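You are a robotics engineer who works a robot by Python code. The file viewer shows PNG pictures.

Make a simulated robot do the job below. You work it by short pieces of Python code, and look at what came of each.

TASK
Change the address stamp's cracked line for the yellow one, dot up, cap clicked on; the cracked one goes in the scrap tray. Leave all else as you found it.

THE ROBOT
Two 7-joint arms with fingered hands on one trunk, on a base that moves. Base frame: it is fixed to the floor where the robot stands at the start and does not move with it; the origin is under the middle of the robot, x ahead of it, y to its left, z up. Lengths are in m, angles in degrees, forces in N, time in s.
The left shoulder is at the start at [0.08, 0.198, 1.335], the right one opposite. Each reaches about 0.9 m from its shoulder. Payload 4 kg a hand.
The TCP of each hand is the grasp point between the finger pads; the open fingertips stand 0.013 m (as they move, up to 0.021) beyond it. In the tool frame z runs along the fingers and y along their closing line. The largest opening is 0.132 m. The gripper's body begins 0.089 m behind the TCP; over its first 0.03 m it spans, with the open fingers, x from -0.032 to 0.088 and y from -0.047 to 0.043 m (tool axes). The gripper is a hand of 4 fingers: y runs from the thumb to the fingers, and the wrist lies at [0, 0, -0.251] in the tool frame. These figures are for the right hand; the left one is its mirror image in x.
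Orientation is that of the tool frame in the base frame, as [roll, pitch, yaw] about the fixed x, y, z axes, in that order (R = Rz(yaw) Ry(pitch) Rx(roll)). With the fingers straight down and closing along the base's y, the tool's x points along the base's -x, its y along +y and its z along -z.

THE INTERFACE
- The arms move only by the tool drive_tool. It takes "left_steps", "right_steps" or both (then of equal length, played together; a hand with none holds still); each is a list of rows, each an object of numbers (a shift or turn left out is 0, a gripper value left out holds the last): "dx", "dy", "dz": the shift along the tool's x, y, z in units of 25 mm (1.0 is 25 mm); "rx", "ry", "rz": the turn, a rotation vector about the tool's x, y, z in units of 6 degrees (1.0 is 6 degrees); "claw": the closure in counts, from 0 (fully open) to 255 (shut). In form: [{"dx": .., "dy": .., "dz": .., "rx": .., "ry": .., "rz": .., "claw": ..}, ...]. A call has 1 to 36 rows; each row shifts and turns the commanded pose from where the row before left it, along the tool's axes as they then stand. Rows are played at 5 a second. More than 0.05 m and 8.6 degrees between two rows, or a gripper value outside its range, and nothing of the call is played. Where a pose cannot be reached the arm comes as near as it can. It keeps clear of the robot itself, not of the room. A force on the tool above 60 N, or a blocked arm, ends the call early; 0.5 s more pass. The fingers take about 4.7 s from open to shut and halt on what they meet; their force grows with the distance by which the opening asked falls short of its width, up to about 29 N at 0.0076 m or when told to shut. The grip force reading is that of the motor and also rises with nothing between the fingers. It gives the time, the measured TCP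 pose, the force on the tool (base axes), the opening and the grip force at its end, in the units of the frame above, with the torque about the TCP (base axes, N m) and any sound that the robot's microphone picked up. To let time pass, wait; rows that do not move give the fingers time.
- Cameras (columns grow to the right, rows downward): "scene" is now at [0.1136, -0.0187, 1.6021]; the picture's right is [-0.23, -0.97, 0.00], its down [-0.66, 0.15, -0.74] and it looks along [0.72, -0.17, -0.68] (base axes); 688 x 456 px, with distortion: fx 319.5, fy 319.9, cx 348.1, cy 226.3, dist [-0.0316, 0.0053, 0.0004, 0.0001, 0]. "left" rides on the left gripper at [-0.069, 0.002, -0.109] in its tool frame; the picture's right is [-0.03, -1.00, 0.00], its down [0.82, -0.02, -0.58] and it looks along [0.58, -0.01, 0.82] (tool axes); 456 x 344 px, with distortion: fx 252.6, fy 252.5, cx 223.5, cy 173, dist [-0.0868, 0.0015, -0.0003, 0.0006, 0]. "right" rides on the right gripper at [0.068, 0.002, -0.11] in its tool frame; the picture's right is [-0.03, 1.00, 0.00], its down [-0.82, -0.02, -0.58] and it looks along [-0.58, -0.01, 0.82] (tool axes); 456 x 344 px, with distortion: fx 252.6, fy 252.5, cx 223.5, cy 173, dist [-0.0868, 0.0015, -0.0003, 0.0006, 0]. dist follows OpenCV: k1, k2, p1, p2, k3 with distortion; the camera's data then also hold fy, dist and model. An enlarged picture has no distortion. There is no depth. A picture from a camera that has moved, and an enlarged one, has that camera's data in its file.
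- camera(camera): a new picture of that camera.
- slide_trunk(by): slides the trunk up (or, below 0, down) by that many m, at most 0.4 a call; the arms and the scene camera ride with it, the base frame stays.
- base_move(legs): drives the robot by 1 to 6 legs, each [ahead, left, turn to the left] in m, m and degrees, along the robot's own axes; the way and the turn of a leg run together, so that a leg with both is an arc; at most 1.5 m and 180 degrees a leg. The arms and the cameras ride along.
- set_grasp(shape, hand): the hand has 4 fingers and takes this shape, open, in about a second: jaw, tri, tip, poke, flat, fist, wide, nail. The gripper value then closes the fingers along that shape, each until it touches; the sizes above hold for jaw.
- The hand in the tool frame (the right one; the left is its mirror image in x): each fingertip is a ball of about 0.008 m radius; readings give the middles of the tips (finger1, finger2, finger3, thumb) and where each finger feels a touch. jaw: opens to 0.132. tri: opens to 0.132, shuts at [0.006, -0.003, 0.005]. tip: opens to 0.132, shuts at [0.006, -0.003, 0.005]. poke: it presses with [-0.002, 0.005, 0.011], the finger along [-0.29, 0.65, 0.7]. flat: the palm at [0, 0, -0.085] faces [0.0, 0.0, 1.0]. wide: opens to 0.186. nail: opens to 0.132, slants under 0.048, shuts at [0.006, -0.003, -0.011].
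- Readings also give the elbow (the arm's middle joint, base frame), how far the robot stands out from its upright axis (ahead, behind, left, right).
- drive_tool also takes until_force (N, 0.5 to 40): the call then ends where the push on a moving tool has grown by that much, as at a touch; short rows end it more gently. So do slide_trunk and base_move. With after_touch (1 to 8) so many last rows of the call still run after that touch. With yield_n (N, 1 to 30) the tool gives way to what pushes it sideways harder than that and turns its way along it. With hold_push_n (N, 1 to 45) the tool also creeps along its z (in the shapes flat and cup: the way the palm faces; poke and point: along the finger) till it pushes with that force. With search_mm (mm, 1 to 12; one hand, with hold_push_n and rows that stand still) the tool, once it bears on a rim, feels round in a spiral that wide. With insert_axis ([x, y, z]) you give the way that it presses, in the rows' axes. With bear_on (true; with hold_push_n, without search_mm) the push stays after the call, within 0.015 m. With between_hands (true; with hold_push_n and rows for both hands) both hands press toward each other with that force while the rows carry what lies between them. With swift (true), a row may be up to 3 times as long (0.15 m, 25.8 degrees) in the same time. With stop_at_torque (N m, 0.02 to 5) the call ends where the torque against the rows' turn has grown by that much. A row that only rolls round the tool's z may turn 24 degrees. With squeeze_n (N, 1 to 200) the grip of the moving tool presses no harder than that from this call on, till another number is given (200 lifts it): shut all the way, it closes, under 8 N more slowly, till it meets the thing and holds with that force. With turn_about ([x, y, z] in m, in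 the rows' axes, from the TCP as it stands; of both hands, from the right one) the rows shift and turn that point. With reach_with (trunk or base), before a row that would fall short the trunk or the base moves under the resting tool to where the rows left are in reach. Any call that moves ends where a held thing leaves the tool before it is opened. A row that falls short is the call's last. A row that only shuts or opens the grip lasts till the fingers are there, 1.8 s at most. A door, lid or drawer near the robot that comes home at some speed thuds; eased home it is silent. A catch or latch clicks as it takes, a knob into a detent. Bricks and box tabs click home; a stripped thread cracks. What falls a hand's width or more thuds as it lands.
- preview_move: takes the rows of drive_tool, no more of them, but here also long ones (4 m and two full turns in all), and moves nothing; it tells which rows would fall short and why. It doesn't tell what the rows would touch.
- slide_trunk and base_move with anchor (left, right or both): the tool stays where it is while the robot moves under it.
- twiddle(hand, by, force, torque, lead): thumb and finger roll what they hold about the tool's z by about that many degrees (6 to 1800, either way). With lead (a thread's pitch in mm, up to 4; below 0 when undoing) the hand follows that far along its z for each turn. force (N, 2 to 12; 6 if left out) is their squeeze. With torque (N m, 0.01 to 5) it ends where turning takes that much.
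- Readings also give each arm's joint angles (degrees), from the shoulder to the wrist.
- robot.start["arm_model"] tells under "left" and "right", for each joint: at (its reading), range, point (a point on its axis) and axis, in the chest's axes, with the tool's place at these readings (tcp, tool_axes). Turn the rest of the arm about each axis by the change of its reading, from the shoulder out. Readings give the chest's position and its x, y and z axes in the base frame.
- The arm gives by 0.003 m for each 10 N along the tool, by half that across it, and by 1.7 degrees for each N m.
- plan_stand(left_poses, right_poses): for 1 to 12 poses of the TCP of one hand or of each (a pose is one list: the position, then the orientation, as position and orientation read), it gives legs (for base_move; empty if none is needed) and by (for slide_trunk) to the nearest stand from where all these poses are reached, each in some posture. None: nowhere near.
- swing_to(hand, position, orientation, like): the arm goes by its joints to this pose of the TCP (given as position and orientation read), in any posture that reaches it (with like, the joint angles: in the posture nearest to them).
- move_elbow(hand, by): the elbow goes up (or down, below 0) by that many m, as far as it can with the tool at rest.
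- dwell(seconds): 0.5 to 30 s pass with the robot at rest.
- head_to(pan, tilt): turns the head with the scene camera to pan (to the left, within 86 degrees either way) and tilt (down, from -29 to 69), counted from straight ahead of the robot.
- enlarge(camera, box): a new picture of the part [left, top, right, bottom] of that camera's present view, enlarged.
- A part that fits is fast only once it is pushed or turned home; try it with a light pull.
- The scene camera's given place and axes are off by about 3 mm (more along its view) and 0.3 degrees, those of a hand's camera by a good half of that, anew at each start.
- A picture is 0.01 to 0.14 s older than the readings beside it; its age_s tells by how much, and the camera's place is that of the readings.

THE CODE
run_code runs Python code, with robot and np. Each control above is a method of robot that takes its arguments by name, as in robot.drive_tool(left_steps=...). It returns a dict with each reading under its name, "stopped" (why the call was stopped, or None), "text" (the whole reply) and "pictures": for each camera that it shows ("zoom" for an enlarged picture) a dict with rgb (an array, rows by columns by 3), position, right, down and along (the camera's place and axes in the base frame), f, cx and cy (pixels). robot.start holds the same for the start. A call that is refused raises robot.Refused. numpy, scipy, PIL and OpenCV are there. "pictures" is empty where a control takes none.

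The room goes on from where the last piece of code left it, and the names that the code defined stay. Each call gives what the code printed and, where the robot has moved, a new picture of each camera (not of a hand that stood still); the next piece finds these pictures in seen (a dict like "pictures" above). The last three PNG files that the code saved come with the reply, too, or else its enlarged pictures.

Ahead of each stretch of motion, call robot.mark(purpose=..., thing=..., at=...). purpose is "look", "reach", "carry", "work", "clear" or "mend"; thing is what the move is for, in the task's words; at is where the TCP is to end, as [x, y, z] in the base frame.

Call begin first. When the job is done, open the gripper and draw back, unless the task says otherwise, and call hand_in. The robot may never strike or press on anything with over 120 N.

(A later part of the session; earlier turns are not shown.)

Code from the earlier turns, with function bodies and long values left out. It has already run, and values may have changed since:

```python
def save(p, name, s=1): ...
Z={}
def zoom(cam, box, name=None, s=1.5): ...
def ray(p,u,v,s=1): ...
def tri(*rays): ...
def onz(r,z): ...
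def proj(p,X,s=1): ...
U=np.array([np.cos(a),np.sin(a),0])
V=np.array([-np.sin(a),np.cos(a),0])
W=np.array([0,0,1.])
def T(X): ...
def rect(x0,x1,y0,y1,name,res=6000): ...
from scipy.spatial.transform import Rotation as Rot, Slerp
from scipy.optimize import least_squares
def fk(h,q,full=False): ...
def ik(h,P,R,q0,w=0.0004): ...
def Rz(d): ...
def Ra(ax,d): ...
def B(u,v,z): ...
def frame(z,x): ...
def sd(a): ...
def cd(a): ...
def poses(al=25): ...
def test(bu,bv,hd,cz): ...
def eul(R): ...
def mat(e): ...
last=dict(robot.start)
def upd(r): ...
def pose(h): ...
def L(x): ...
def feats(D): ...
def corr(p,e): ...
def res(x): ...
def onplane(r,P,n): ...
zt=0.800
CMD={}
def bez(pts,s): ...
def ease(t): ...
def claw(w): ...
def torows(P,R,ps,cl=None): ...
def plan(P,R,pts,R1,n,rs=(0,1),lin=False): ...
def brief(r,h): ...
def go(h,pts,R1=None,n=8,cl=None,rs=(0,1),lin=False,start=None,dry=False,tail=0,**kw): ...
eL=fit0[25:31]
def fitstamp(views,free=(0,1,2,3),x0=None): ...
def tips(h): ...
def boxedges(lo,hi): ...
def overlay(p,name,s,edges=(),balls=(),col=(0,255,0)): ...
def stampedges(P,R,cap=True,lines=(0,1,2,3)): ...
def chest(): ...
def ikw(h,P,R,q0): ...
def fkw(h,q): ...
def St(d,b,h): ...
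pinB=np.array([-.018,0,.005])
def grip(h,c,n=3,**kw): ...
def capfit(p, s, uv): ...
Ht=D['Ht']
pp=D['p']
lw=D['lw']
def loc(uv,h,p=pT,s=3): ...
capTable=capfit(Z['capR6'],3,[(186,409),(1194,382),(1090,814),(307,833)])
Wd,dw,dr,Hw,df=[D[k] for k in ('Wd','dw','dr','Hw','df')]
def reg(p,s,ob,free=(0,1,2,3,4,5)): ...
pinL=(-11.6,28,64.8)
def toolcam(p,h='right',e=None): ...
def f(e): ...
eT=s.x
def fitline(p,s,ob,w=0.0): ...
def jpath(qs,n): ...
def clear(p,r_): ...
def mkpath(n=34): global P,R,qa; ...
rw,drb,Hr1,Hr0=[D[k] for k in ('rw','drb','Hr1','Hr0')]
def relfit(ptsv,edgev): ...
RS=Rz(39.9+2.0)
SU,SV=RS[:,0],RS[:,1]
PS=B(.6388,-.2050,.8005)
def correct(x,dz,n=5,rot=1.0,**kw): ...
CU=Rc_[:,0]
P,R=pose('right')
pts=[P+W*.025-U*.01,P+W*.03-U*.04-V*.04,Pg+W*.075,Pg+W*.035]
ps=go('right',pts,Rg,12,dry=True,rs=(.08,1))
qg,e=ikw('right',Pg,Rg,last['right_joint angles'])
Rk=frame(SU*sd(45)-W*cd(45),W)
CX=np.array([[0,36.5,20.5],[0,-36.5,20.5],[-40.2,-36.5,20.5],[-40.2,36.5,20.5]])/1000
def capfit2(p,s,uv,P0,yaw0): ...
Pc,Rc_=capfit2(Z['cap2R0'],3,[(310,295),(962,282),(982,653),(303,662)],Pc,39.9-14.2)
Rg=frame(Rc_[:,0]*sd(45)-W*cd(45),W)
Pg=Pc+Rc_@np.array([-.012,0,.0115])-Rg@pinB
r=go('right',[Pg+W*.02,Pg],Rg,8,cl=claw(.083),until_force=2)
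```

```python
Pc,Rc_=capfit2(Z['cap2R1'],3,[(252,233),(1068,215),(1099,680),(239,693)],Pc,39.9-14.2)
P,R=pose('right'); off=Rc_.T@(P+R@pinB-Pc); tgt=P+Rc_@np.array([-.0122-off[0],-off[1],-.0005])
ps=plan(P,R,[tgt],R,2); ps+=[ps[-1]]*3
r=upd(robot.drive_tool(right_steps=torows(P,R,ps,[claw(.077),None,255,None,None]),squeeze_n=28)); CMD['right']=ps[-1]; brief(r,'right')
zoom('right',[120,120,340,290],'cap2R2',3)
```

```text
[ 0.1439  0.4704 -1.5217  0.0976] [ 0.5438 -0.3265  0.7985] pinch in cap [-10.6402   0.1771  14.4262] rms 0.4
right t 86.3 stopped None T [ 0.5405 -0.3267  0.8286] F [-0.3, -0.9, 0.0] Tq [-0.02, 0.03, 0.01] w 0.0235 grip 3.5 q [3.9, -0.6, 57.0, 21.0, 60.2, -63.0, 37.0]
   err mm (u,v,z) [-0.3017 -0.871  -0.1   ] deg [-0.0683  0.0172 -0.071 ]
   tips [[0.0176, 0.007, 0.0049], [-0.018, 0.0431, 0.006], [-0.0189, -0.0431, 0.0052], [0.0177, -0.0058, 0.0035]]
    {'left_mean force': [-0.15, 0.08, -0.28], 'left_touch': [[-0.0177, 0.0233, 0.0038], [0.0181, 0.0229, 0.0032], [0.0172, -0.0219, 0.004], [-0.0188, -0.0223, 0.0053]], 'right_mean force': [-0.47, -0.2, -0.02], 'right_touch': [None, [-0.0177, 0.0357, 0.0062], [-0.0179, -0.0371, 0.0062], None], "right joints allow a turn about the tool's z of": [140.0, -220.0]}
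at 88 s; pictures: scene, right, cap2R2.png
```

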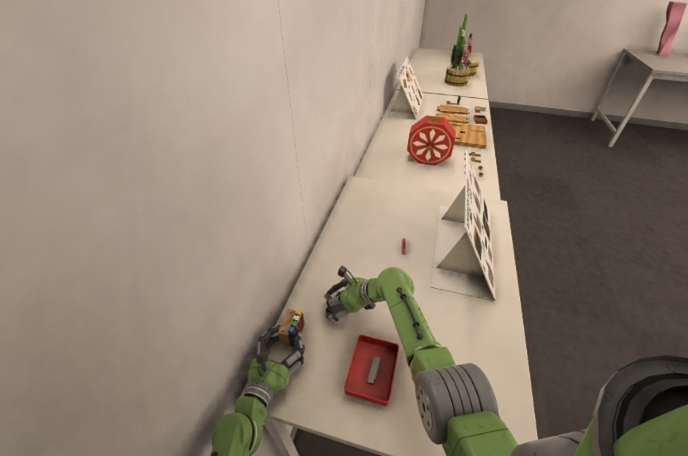

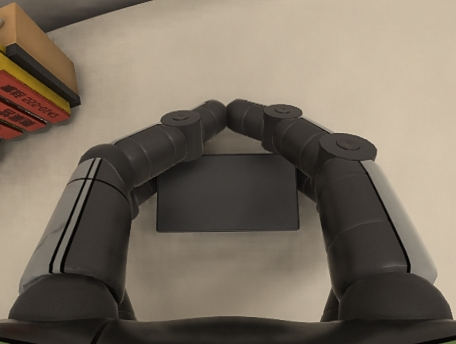

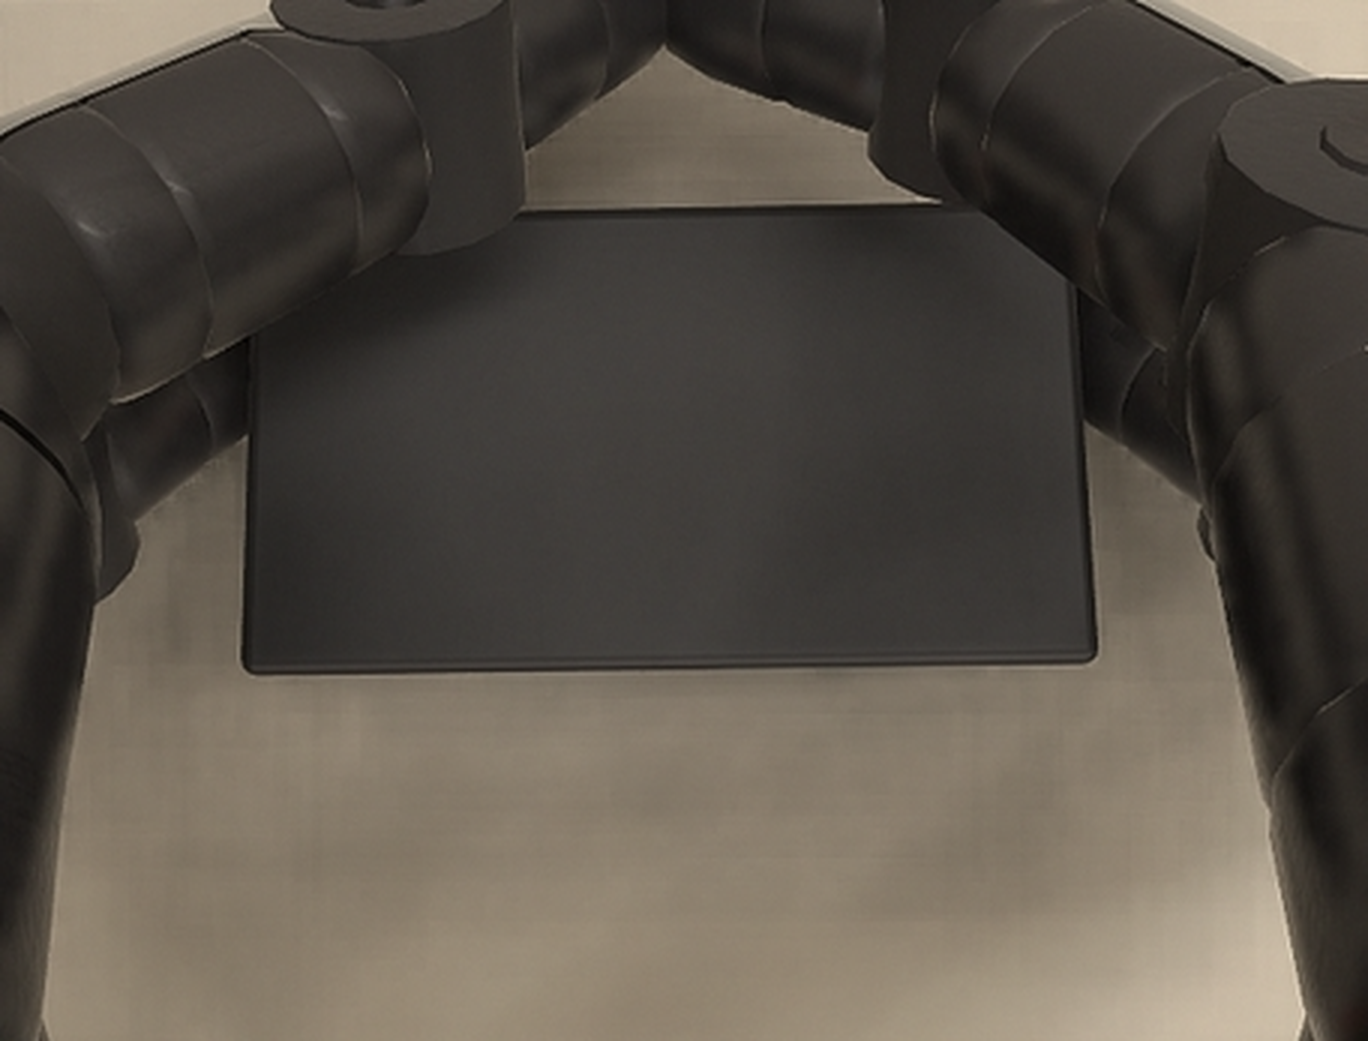

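```python
r=grip('right',255,n=1,squeeze_n=200)
```

```text
right t 90.4 stopped None T [ 0.5405 -0.3267  0.8286] F [0.8, 0.2, -0.1] Tq [-0.02, -0.01, 0.01] w 0.0236 grip 2.9 q [3.9, -0.6, 57.0, 21.0, 60.2, -63.0, 37.0]
   err mm (u,v,z) [-0.3017 -0.871  -0.1   ] deg [-0.0683  0.0172 -0.071 ]
   tips [[0.0176, 0.007, 0.0049], [-0.018, 0.0431, 0.006], [-0.0189, -0.0431, 0.0052], [0.0177, -0.0058, 0.0035]]
    {'left_mean force': [0.09, 0.02, 0.15], 'left_touch': [[-0.0173, 0.0229, 0.0045], [0.0181, 0.0233, 0.0035], [0.0178, -0.0219, 0.0039], [-0.0179, -0.022, 0.0044]], 'right_mean force': [0.09, -0.07, -0.3], 'right_touch': [None, [-0.018, 0.0371, 0.0064], [-0.0182, -0.0373, 0.0072], None], "right joints allow a turn about the tool's z of": [140.0, -220.0]}
at 91 s; pictures: scene
```

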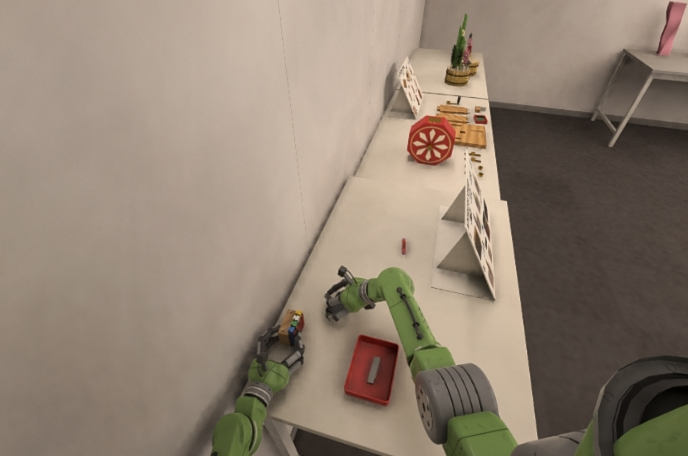

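```python
P,R=pose('right')
capInTool=(R.T@(Pc-P),R.T@Rc_)
Rk=RS@capInTool[1].T; Pk=St(0,0,Hw)-Rk@capInTool[0]
robot.mark(purpose='carry',thing='cap',at=L(Pk))
r=go('right',[P+W*.014],None,4)
zoom('right',[120,120,340,290],'cap2R3',3)
zoom('left',[250,20,400,130],'cap2L3',3)
```

```text
right t 93.5 stopped None T [ 0.5388 -0.3269  0.8417] F [0.6, 0.1, -1.1] Tq [0.0, 0.0, 0.01] w 0.0242 grip 2.9 q [4.0, -2.5, 60.2, 21.7, 59.9, -64.9, 39.2]
   err mm (u,v,z) [-1.7545 -0.2276 -0.9   ] deg [ 0.  0. -0.]
   tips [[0.0181, 0.007, 0.0039], [-0.018, 0.0431, 0.006], [-0.0189, -0.0431, 0.0052], [0.0177, -0.0058, 0.0035]]
    {'left_touch': [[-0.018, 0.0225, 0.0039], [0.0183, 0.0234, 0.0038], [0.018, -0.0219, 0.0041], [-0.0184, -0.0216, 0.0049]], 'right_touch': [None, [-0.0175, 0.0365, 0.0058], [-0.0178, -0.037, 0.0061], None], "right joints allow a turn about the tool's z of": [140.0, -220.0]}
at 96 s; pictures: scene, right, cap2R3.png, cap2L3.png
```

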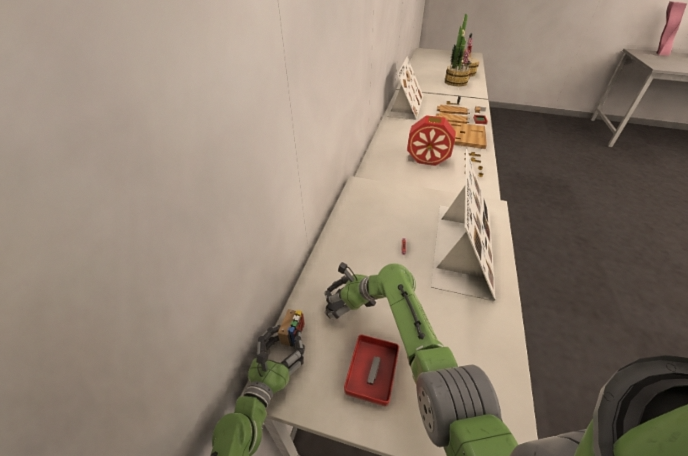

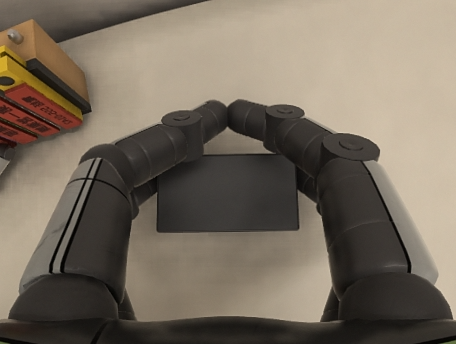

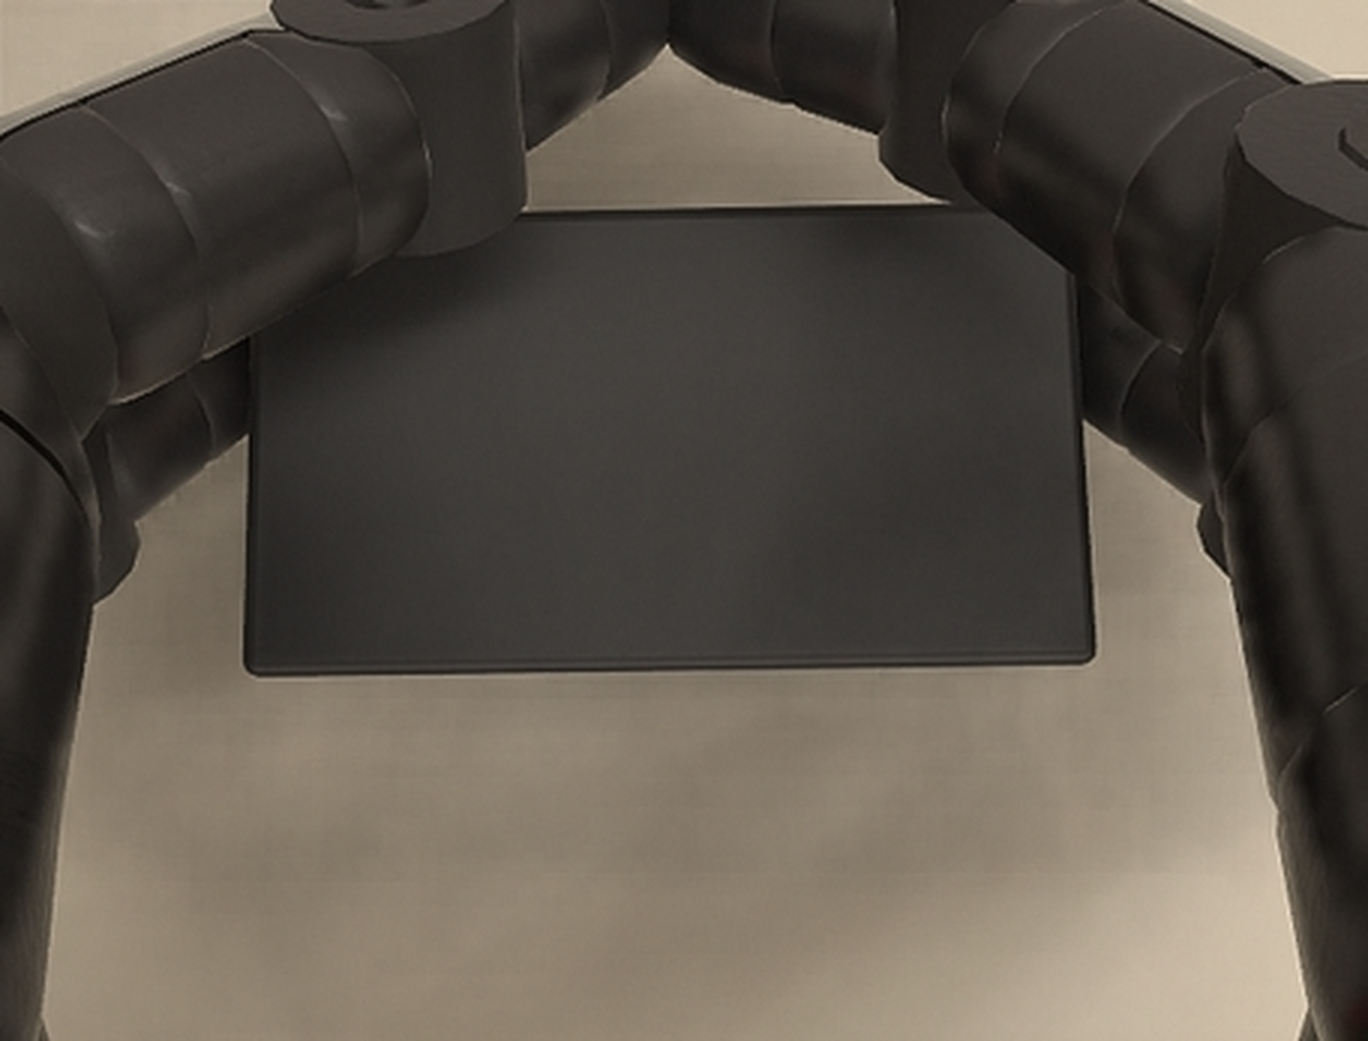

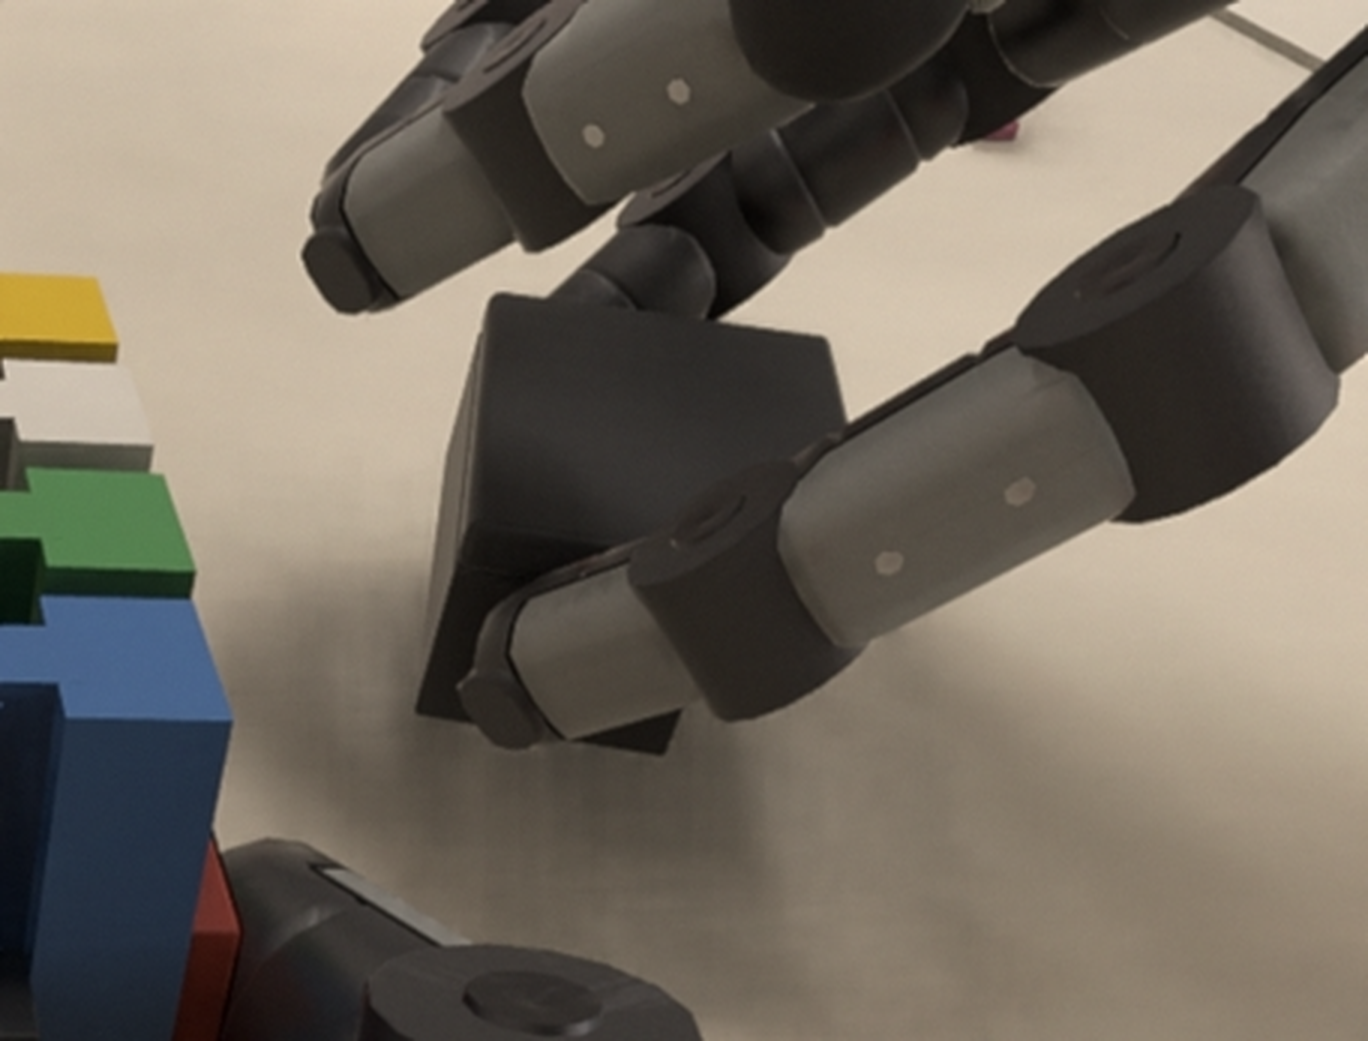

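```python
P,R=pose('right')
pts=[P+W*.07,P+W*.10+V*.02,Pk+W*.06-U*.01-V*.01,Pk+W*.035,Pk+W*.02]
for p,r_ in plan(P,R,pts,Rk,13): print(1000*RS.T@(p+r_@capInTool[0]-PS))
r=go('right',pts,Rk,13,rs=(.1,.9))
zoom('right',[120,120,340,290],'cap2R4',3)
zoom('left',[130,0,330,160],'cap2L4',3)
```

```text
[-100.953  -118.2292   16.8601]
[-100.7229 -117.3251   31.7978]
[ -99.0525 -113.6507   51.4519]
[ -93.4664 -104.6858   71.3272]
[-81.6953 -88.9484  87.7732]
[-63.8059 -67.5766  98.4597]
[-42.9592 -44.4236 102.5908]
[-23.922  -24.2907 100.907 ]
[-10.3947 -10.4511  95.382 ]
[-3.1949 -3.2348 88.5459]
[-0.5641 -0.608  82.6065]
[-0.0282 -0.0454 78.8139]
[ 0.      0.     77.5244]
right t 101.6 stopped None T [ 0.6362 -0.2055  0.9077] F [0.1, 0.7, 0.2] Tq [-0.01, 0.0, 0.01] w 0.0257 grip 3.1 q [-11.1, -11.6, 74.3, 25.7, 59.3, -74.1, 48.6]
   err mm (u,v,z) [ 0.5591  0.5848 -0.4461] deg [-0.0772  0.1975 -0.2732]
   tips [[0.0181, 0.0073, 0.0052], [-0.018, 0.0431, 0.006], [-0.0189, -0.0431, 0.0052], [0.0177, -0.0058, 0.0035]]
    {'left_touch': [[-0.0178, 0.0225, 0.0048], [0.0178, 0.0228, 0.0039], [0.0183, -0.0215, 0.0037], [-0.0188, -0.0216, 0.006]], 'right_touch': [None, [-0.0174, 0.0368, 0.0057], [-0.0177, -0.0369, 0.0061], None], "right joints allow a turn about the tool's z of": [130.0, -230.0]}
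at 104 s; pictures: scene, right, cap2R4.png, cap2L4.png
```

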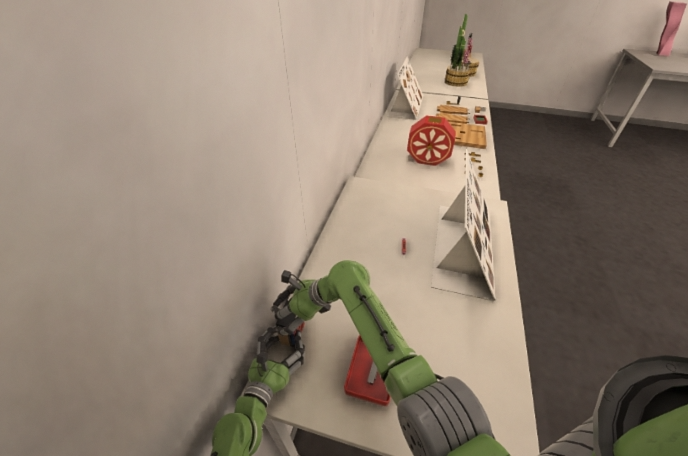

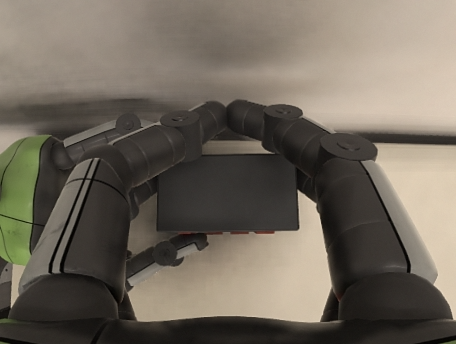

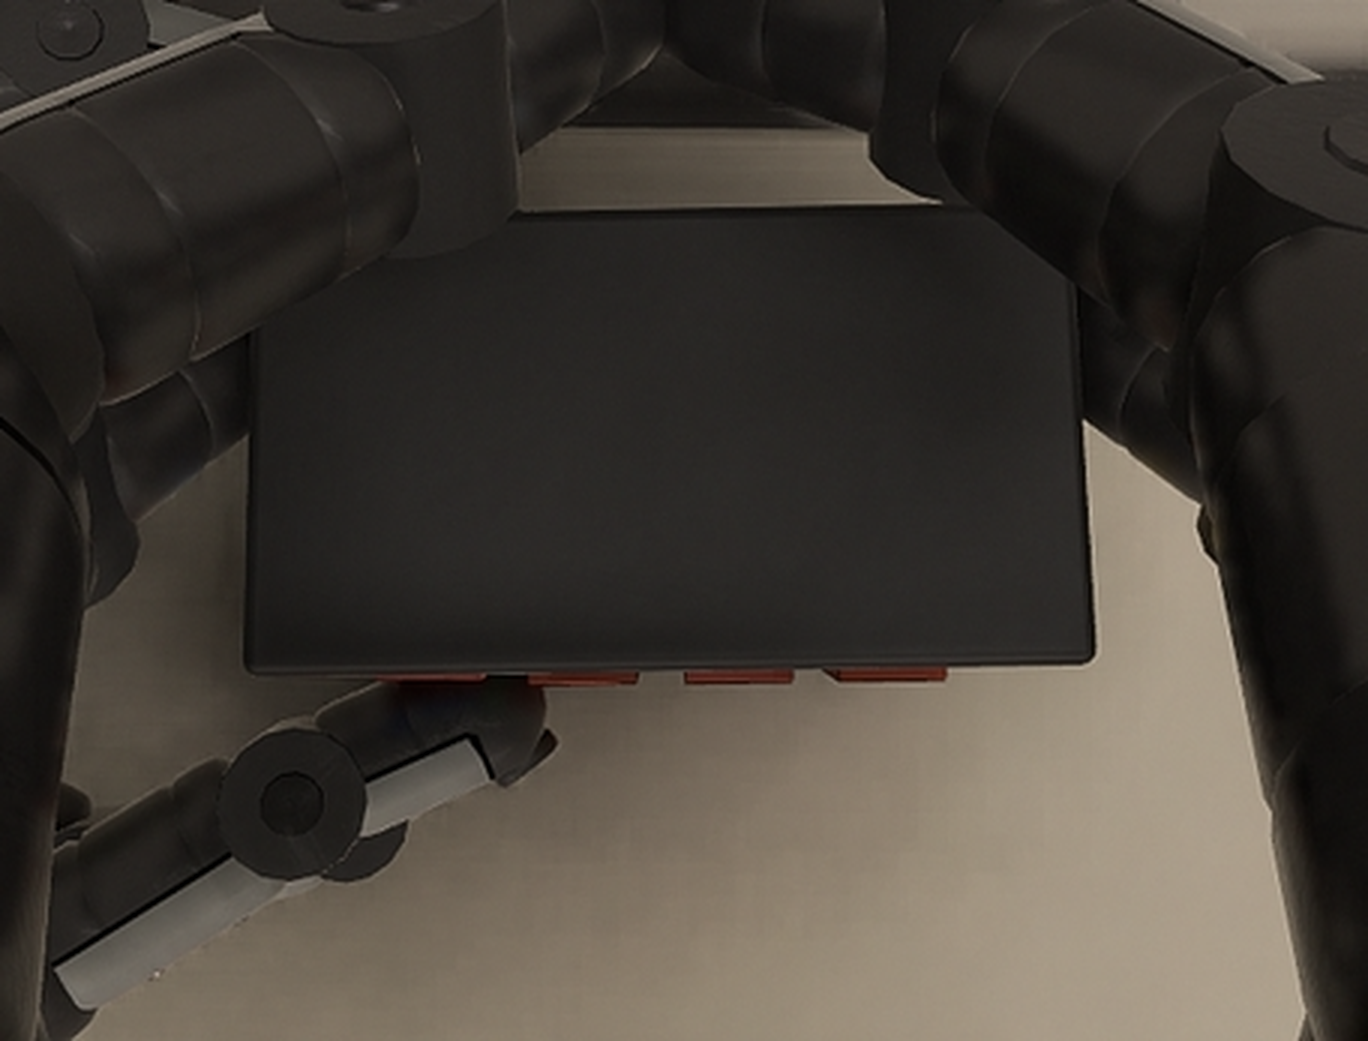

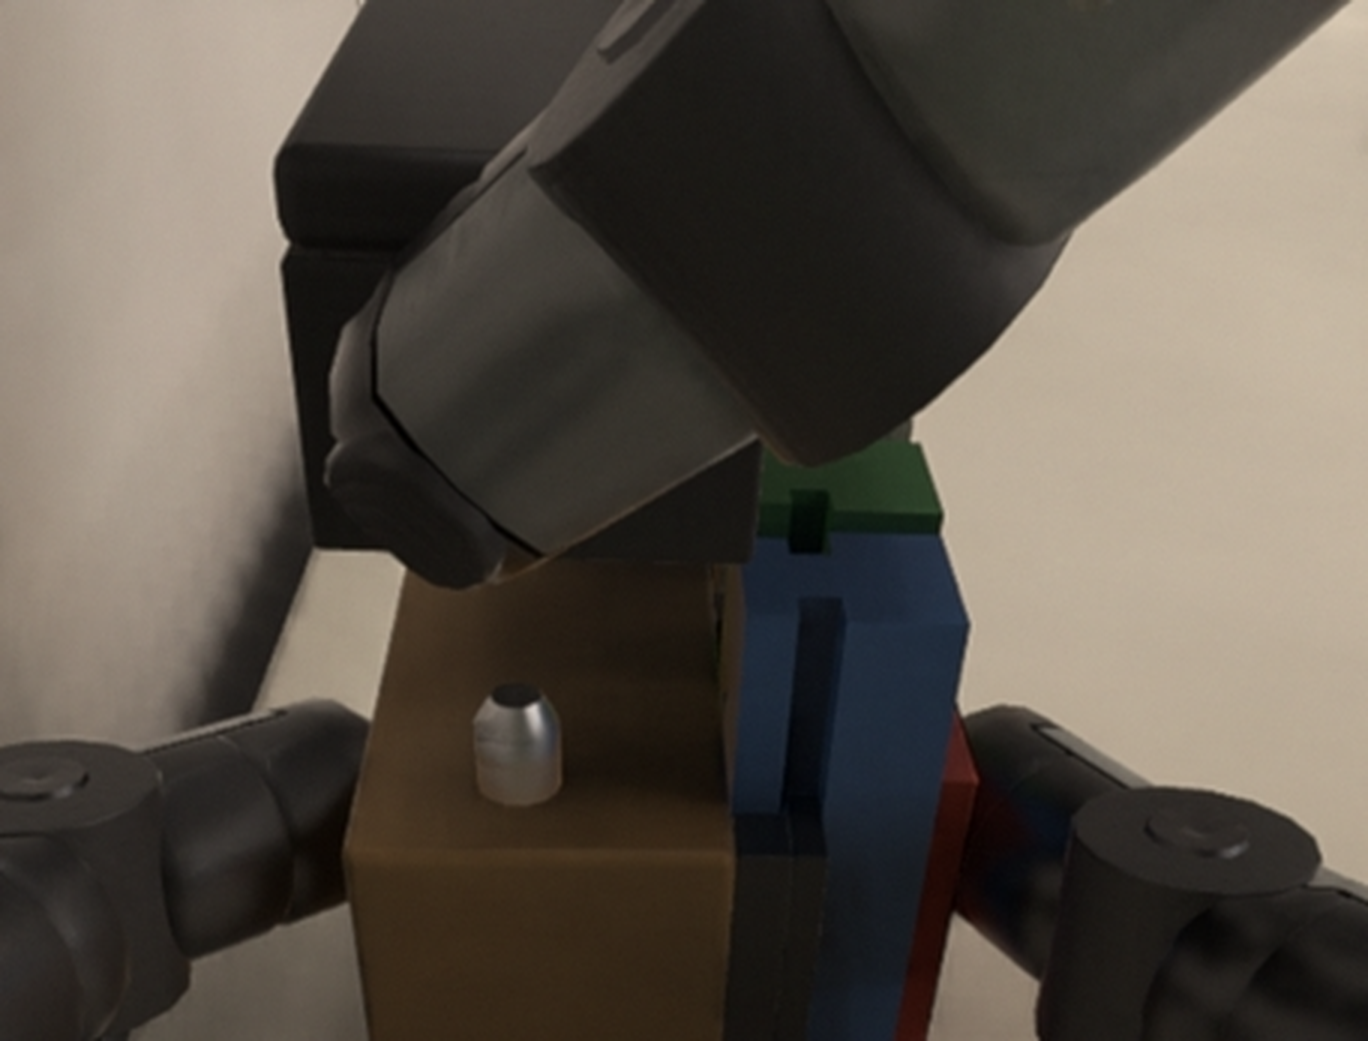

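```python
def rub(i,sg): return (-drb,(1.5-i)*pp+sg*rw,Hr1)
def capRel(ptsv,edgev):
    c0=np.array([-11.6,0,0])
    def mk(x):
        R_=Rot.from_rotvec(np.radians(x[3:])).as_matrix(); return lambda X:((np.array(X)-c0)@R_.T+x[:3]+c0+[0,0,Hw])/1000
    def f(x):
        g=mk(x);out=[]
        for q,s,ob in ptsv: out+=list((proj(q,g(list(ob)),s)-np.array(list(ob.values()))).ravel())
        for q,s,ed in edgev:
            for e,uvs in ed.items():
                a,c=proj(q,g(list(e)),s); n=np.array([c[1]-a[1],a[0]-c[0]]);n/=np.linalg.norm(n)
                out+=[(np.array(u)-a)@n for u in uvs]
        return np.array(out)
    s_=least_squares(f,np.r_[0,0,10,0,0,0.]); print('cap off seat',s_.x,'rms',np.sqrt(np.mean(s_.fun**2)).round(2)); return s_.x
cBL,cBR,cFR,cFL=[tuple(c*1000) for c in CX]
qR,_,_=reg(corr(Z['cap2R4'],eT),3,{rub(3,-1):(947,681),rub(3,1):(837,682),rub(2,-1):(794,683),rub(2,1):(684,685),rub(1,-1):(638,684),rub(1,1):(530,687)},free=(0,1,2,3))
obL={'blt':(346,848),'flt':(733,853),'btl':(971,625),'btr':(940,535),pinL:(516,695),'brtl':(977,782),(-df-.3,.5*pp-lw,Ht):(918,446),(-df-.3,.5*pp+lw,Ht):(943,514)}
qL_,_,_=reg(corr(Z['cap2L4'],eL),3,obL,free=(0,1,2,3))
capRp={cFL:(243,677),cFR:(1096,662)}; capRe={(cBL,cBR):[(525,212),(940,205)],(cBL,cFL):[(249,345)],(cBR,cFR):[(1078,290)]}
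x=capRel([(qR,3,capRp),(qL_,3,{(0,Wd,0):(313,547),(-26.4,Wd,0):(750,562),(0,Wd,16):(282,253)})],[(qR,3,capRe)])
capRel([(qR,3,capRp)],[(qR,3,capRe)])
```

```text
fit [ 638.7267 -204.4999  800.1991    1.7416    0.        0.    ] rms px 0.73
fit [ 638.7036 -206.485   798.2517    1.7902    0.        0.    ] rms px 1.78
cap off seat [-0.2214 -0.6449 20.0503  1.6359 -0.8012  0.0921] rms 1.22
cap off seat [ 0.3067 -0.6868 20.2656  1.3397 -2.5022  0.0458] rms 0.82
at 104 s; pictures: none, as the robot has not moved
```

```python
def capCorrect(x,dz,n=5,**kw):
    P,R=pose('right'); Fw=P+R@(capInTool[0]+capInTool[1]@np.array([-.0116,0,0]))
    dR=Rot.from_rotvec(-RS@np.radians(x[3:])).as_matrix()
    tgt=Fw+RS@np.array([-x[0],-x[1],-dz])/1000+dR@(P-Fw)
    return go('right',[tgt+W*dz*.0006,tgt],dR@R,n,**kw)
r=capCorrect(np.array([-.35,-.9,0,.6,-.8,.1]),11,until_force=2)
zoom('right',[120,120,340,290],'cap2R5',3)
zoom('left',[130,0,330,160],'cap2L5',3)
```

```text
right t 107.4 stopped None T [ 0.6374 -0.2044  0.8942] F [0.3, 0.1, 0.7] Tq [0.01, 0.0, 0.03] w 0.0224 grip 2.8 q [-11.9, -11.0, 72.7, 25.5, 57.7, -72.3, 47.8]
   err mm (u,v,z) [ 0.3899 -0.2029 -2.3859] deg [0.0216 0.2006 0.238 ]
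   tips [[0.0181, 0.0073, 0.0052], [-0.018, 0.0431, 0.006], [-0.0189, -0.0431, 0.0052], [0.0184, -0.0059, 0.0042]]
    {'left_touch': [[-0.0176, 0.0227, 0.0046], [0.0176, 0.0228, 0.0037], [0.0185, -0.0221, 0.0032], [-0.0184, -0.0212, 0.005]], 'right_touch': [None, [-0.0176, 0.0368, 0.0052], [-0.0178, -0.0366, 0.0063], None], "right joints allow a turn about the tool's z of": [130.0, -230.0]}
at 110 s; pictures: scene, right, cap2R5.png, cap2L5.png
```

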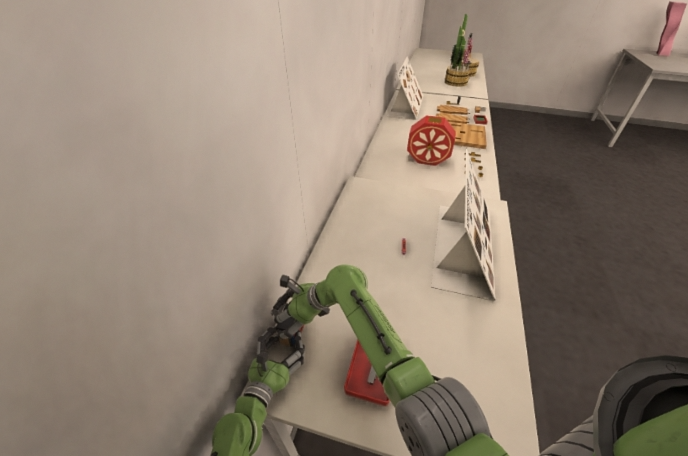

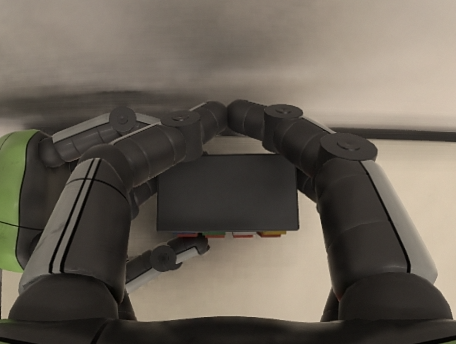

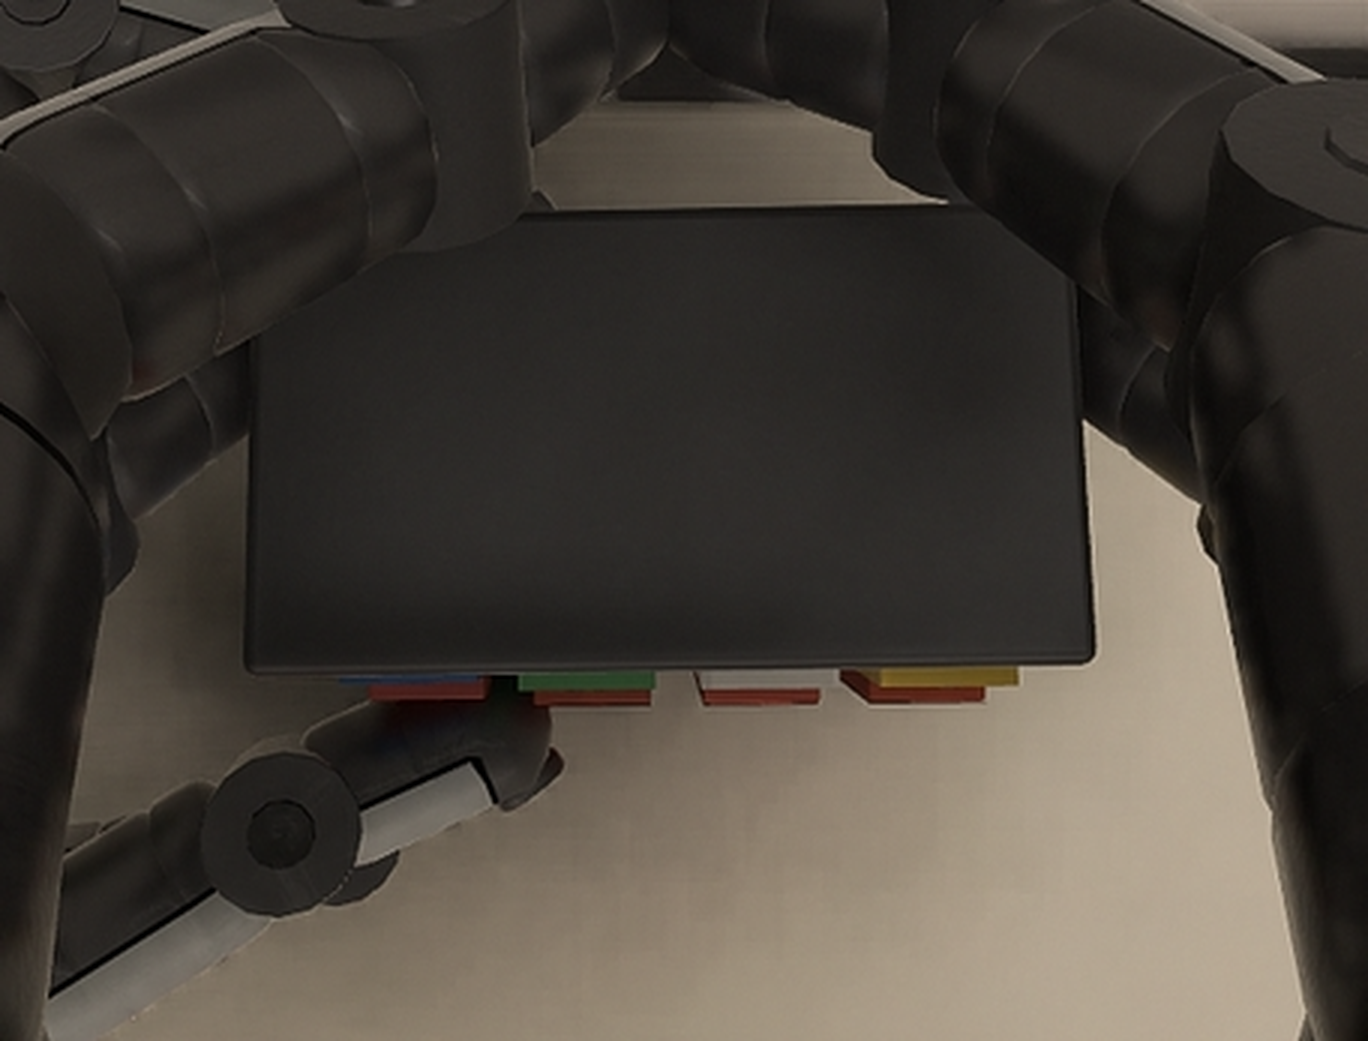

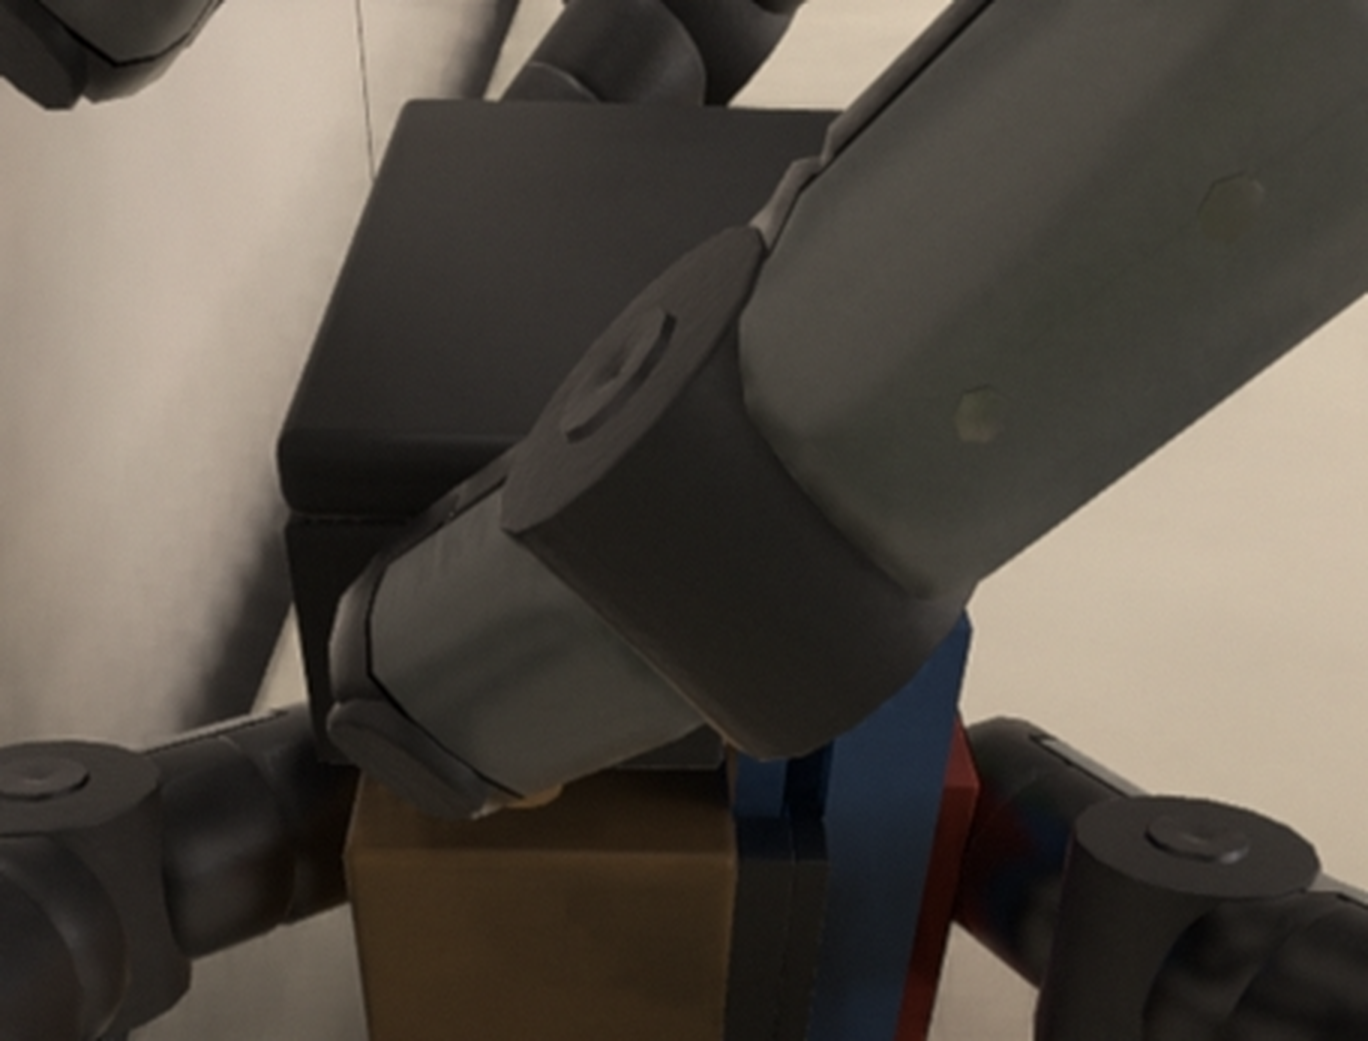

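```python
print(last['left_ft_force'],last['left_torque'],T(pose('left')[0]),last['trunk travel left (down, up)'])
def bod(i,sg): return (-df-.2,(1.5-i)*pp+sg*lw,Ht)
qR,_,_=reg(corr(Z['cap2R5'],eT),3,{rub(3,-1):(985,700),rub(3,1):(866,702),rub(2,-1):(820,702),rub(2,1):(703,704),rub(1,-1):(652,704),rub(1,1):(535,707),bod(3,-1):(1019,684),bod(1,-1):(655,688),bod(1,1):(519,690)},free=(0,1,2,3))
qL_,_,_=reg(corr(Z['cap2L5'],eL),3,{'blt':(347,851),'flt':(735,857),'btl':(972,629),'brtl':(979,787)},free=(0,1,2))
x=capRel([(qR,3,capRp),(qL_,3,{(0,Wd,0):(316,760),(-26.4,Wd,0):(722,772),(0,Wd,16):(284,519)})],[(qR,3,capRe)])
capRel([(qR,3,capRp)],[(qR,3,capRe)])
```

```text
[-0.3, -0.5, -0.3] [-0.02, 0.06, -0.03] [ 0.6156 -0.1782  0.8335] [-0.75, 0.09]
fit [ 639.0819 -204.3666  800.8366    1.6283    0.        0.    ] rms px 1.41
fit [ 637.5786 -207.0772  798.2768    0.        0.        0.    ] rms px 3.59
cap off seat [0.8679 1.1015 7.0549 0.73   0.0915 0.1339] rms 1.92
cap off seat [ 1.3237  1.0799  7.5173  0.8428 -1.6361  0.1664] rms 0.84
at 110 s; pictures: none, as the robot has not moved
```

```python
P,R=pose('right'); c=P+RS@np.array([-.0009,-.001,0])
ps=[(c,R),(c-W*.0007,R)]+[(c-W*(.0007+.0012*i),R) for i in range(1,7)]
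r=upd(robot.drive_tool(right_steps=torows(P,R,ps),until_force=3)); CMD['right']=ps[-1]; brief(r,'right'); print(r['left_ft_force'])
zoom('right',[120,120,340,290],'cap2R6',3)
zoom('left',[130,0,330,160],'cap2L6',3)
```

```text
right t 113.7 stopped None T [ 0.6371 -0.2063  0.8884] F [-0.6, 0.6, -0.3] Tq [0.04, -0.02, 0.01] w 0.0247 grip 3.2 q [-11.6, -10.3, 71.5, 25.1, 57.9, -71.7, 46.8]
   err mm (u,v,z) [ 0.6054 -0.8381  2.1   ] deg [0.0719 0.0031 0.0695]
   tips [[0.0181, 0.0073, 0.0052], [-0.0186, 0.042, 0.0048], [-0.018, -0.0444, 0.0052], [0.0178, -0.0061, 0.0036]]
    {'left_touch': [[-0.0176, 0.0232, 0.0037], [0.0185, 0.0224, 0.0035], [0.0184, -0.0226, 0.0047], [-0.0183, -0.0219, 0.0058]], 'right_touch': [None, [-0.0181, 0.036, 0.005], [-0.0179, -0.038, 0.0054], None], "right joints allow a turn about the tool's z of": [130.0, -230.0]}
[-0.8, 0.0, -0.5]
at 116 s; pictures: scene, right, cap2R6.png, cap2L6.png
```

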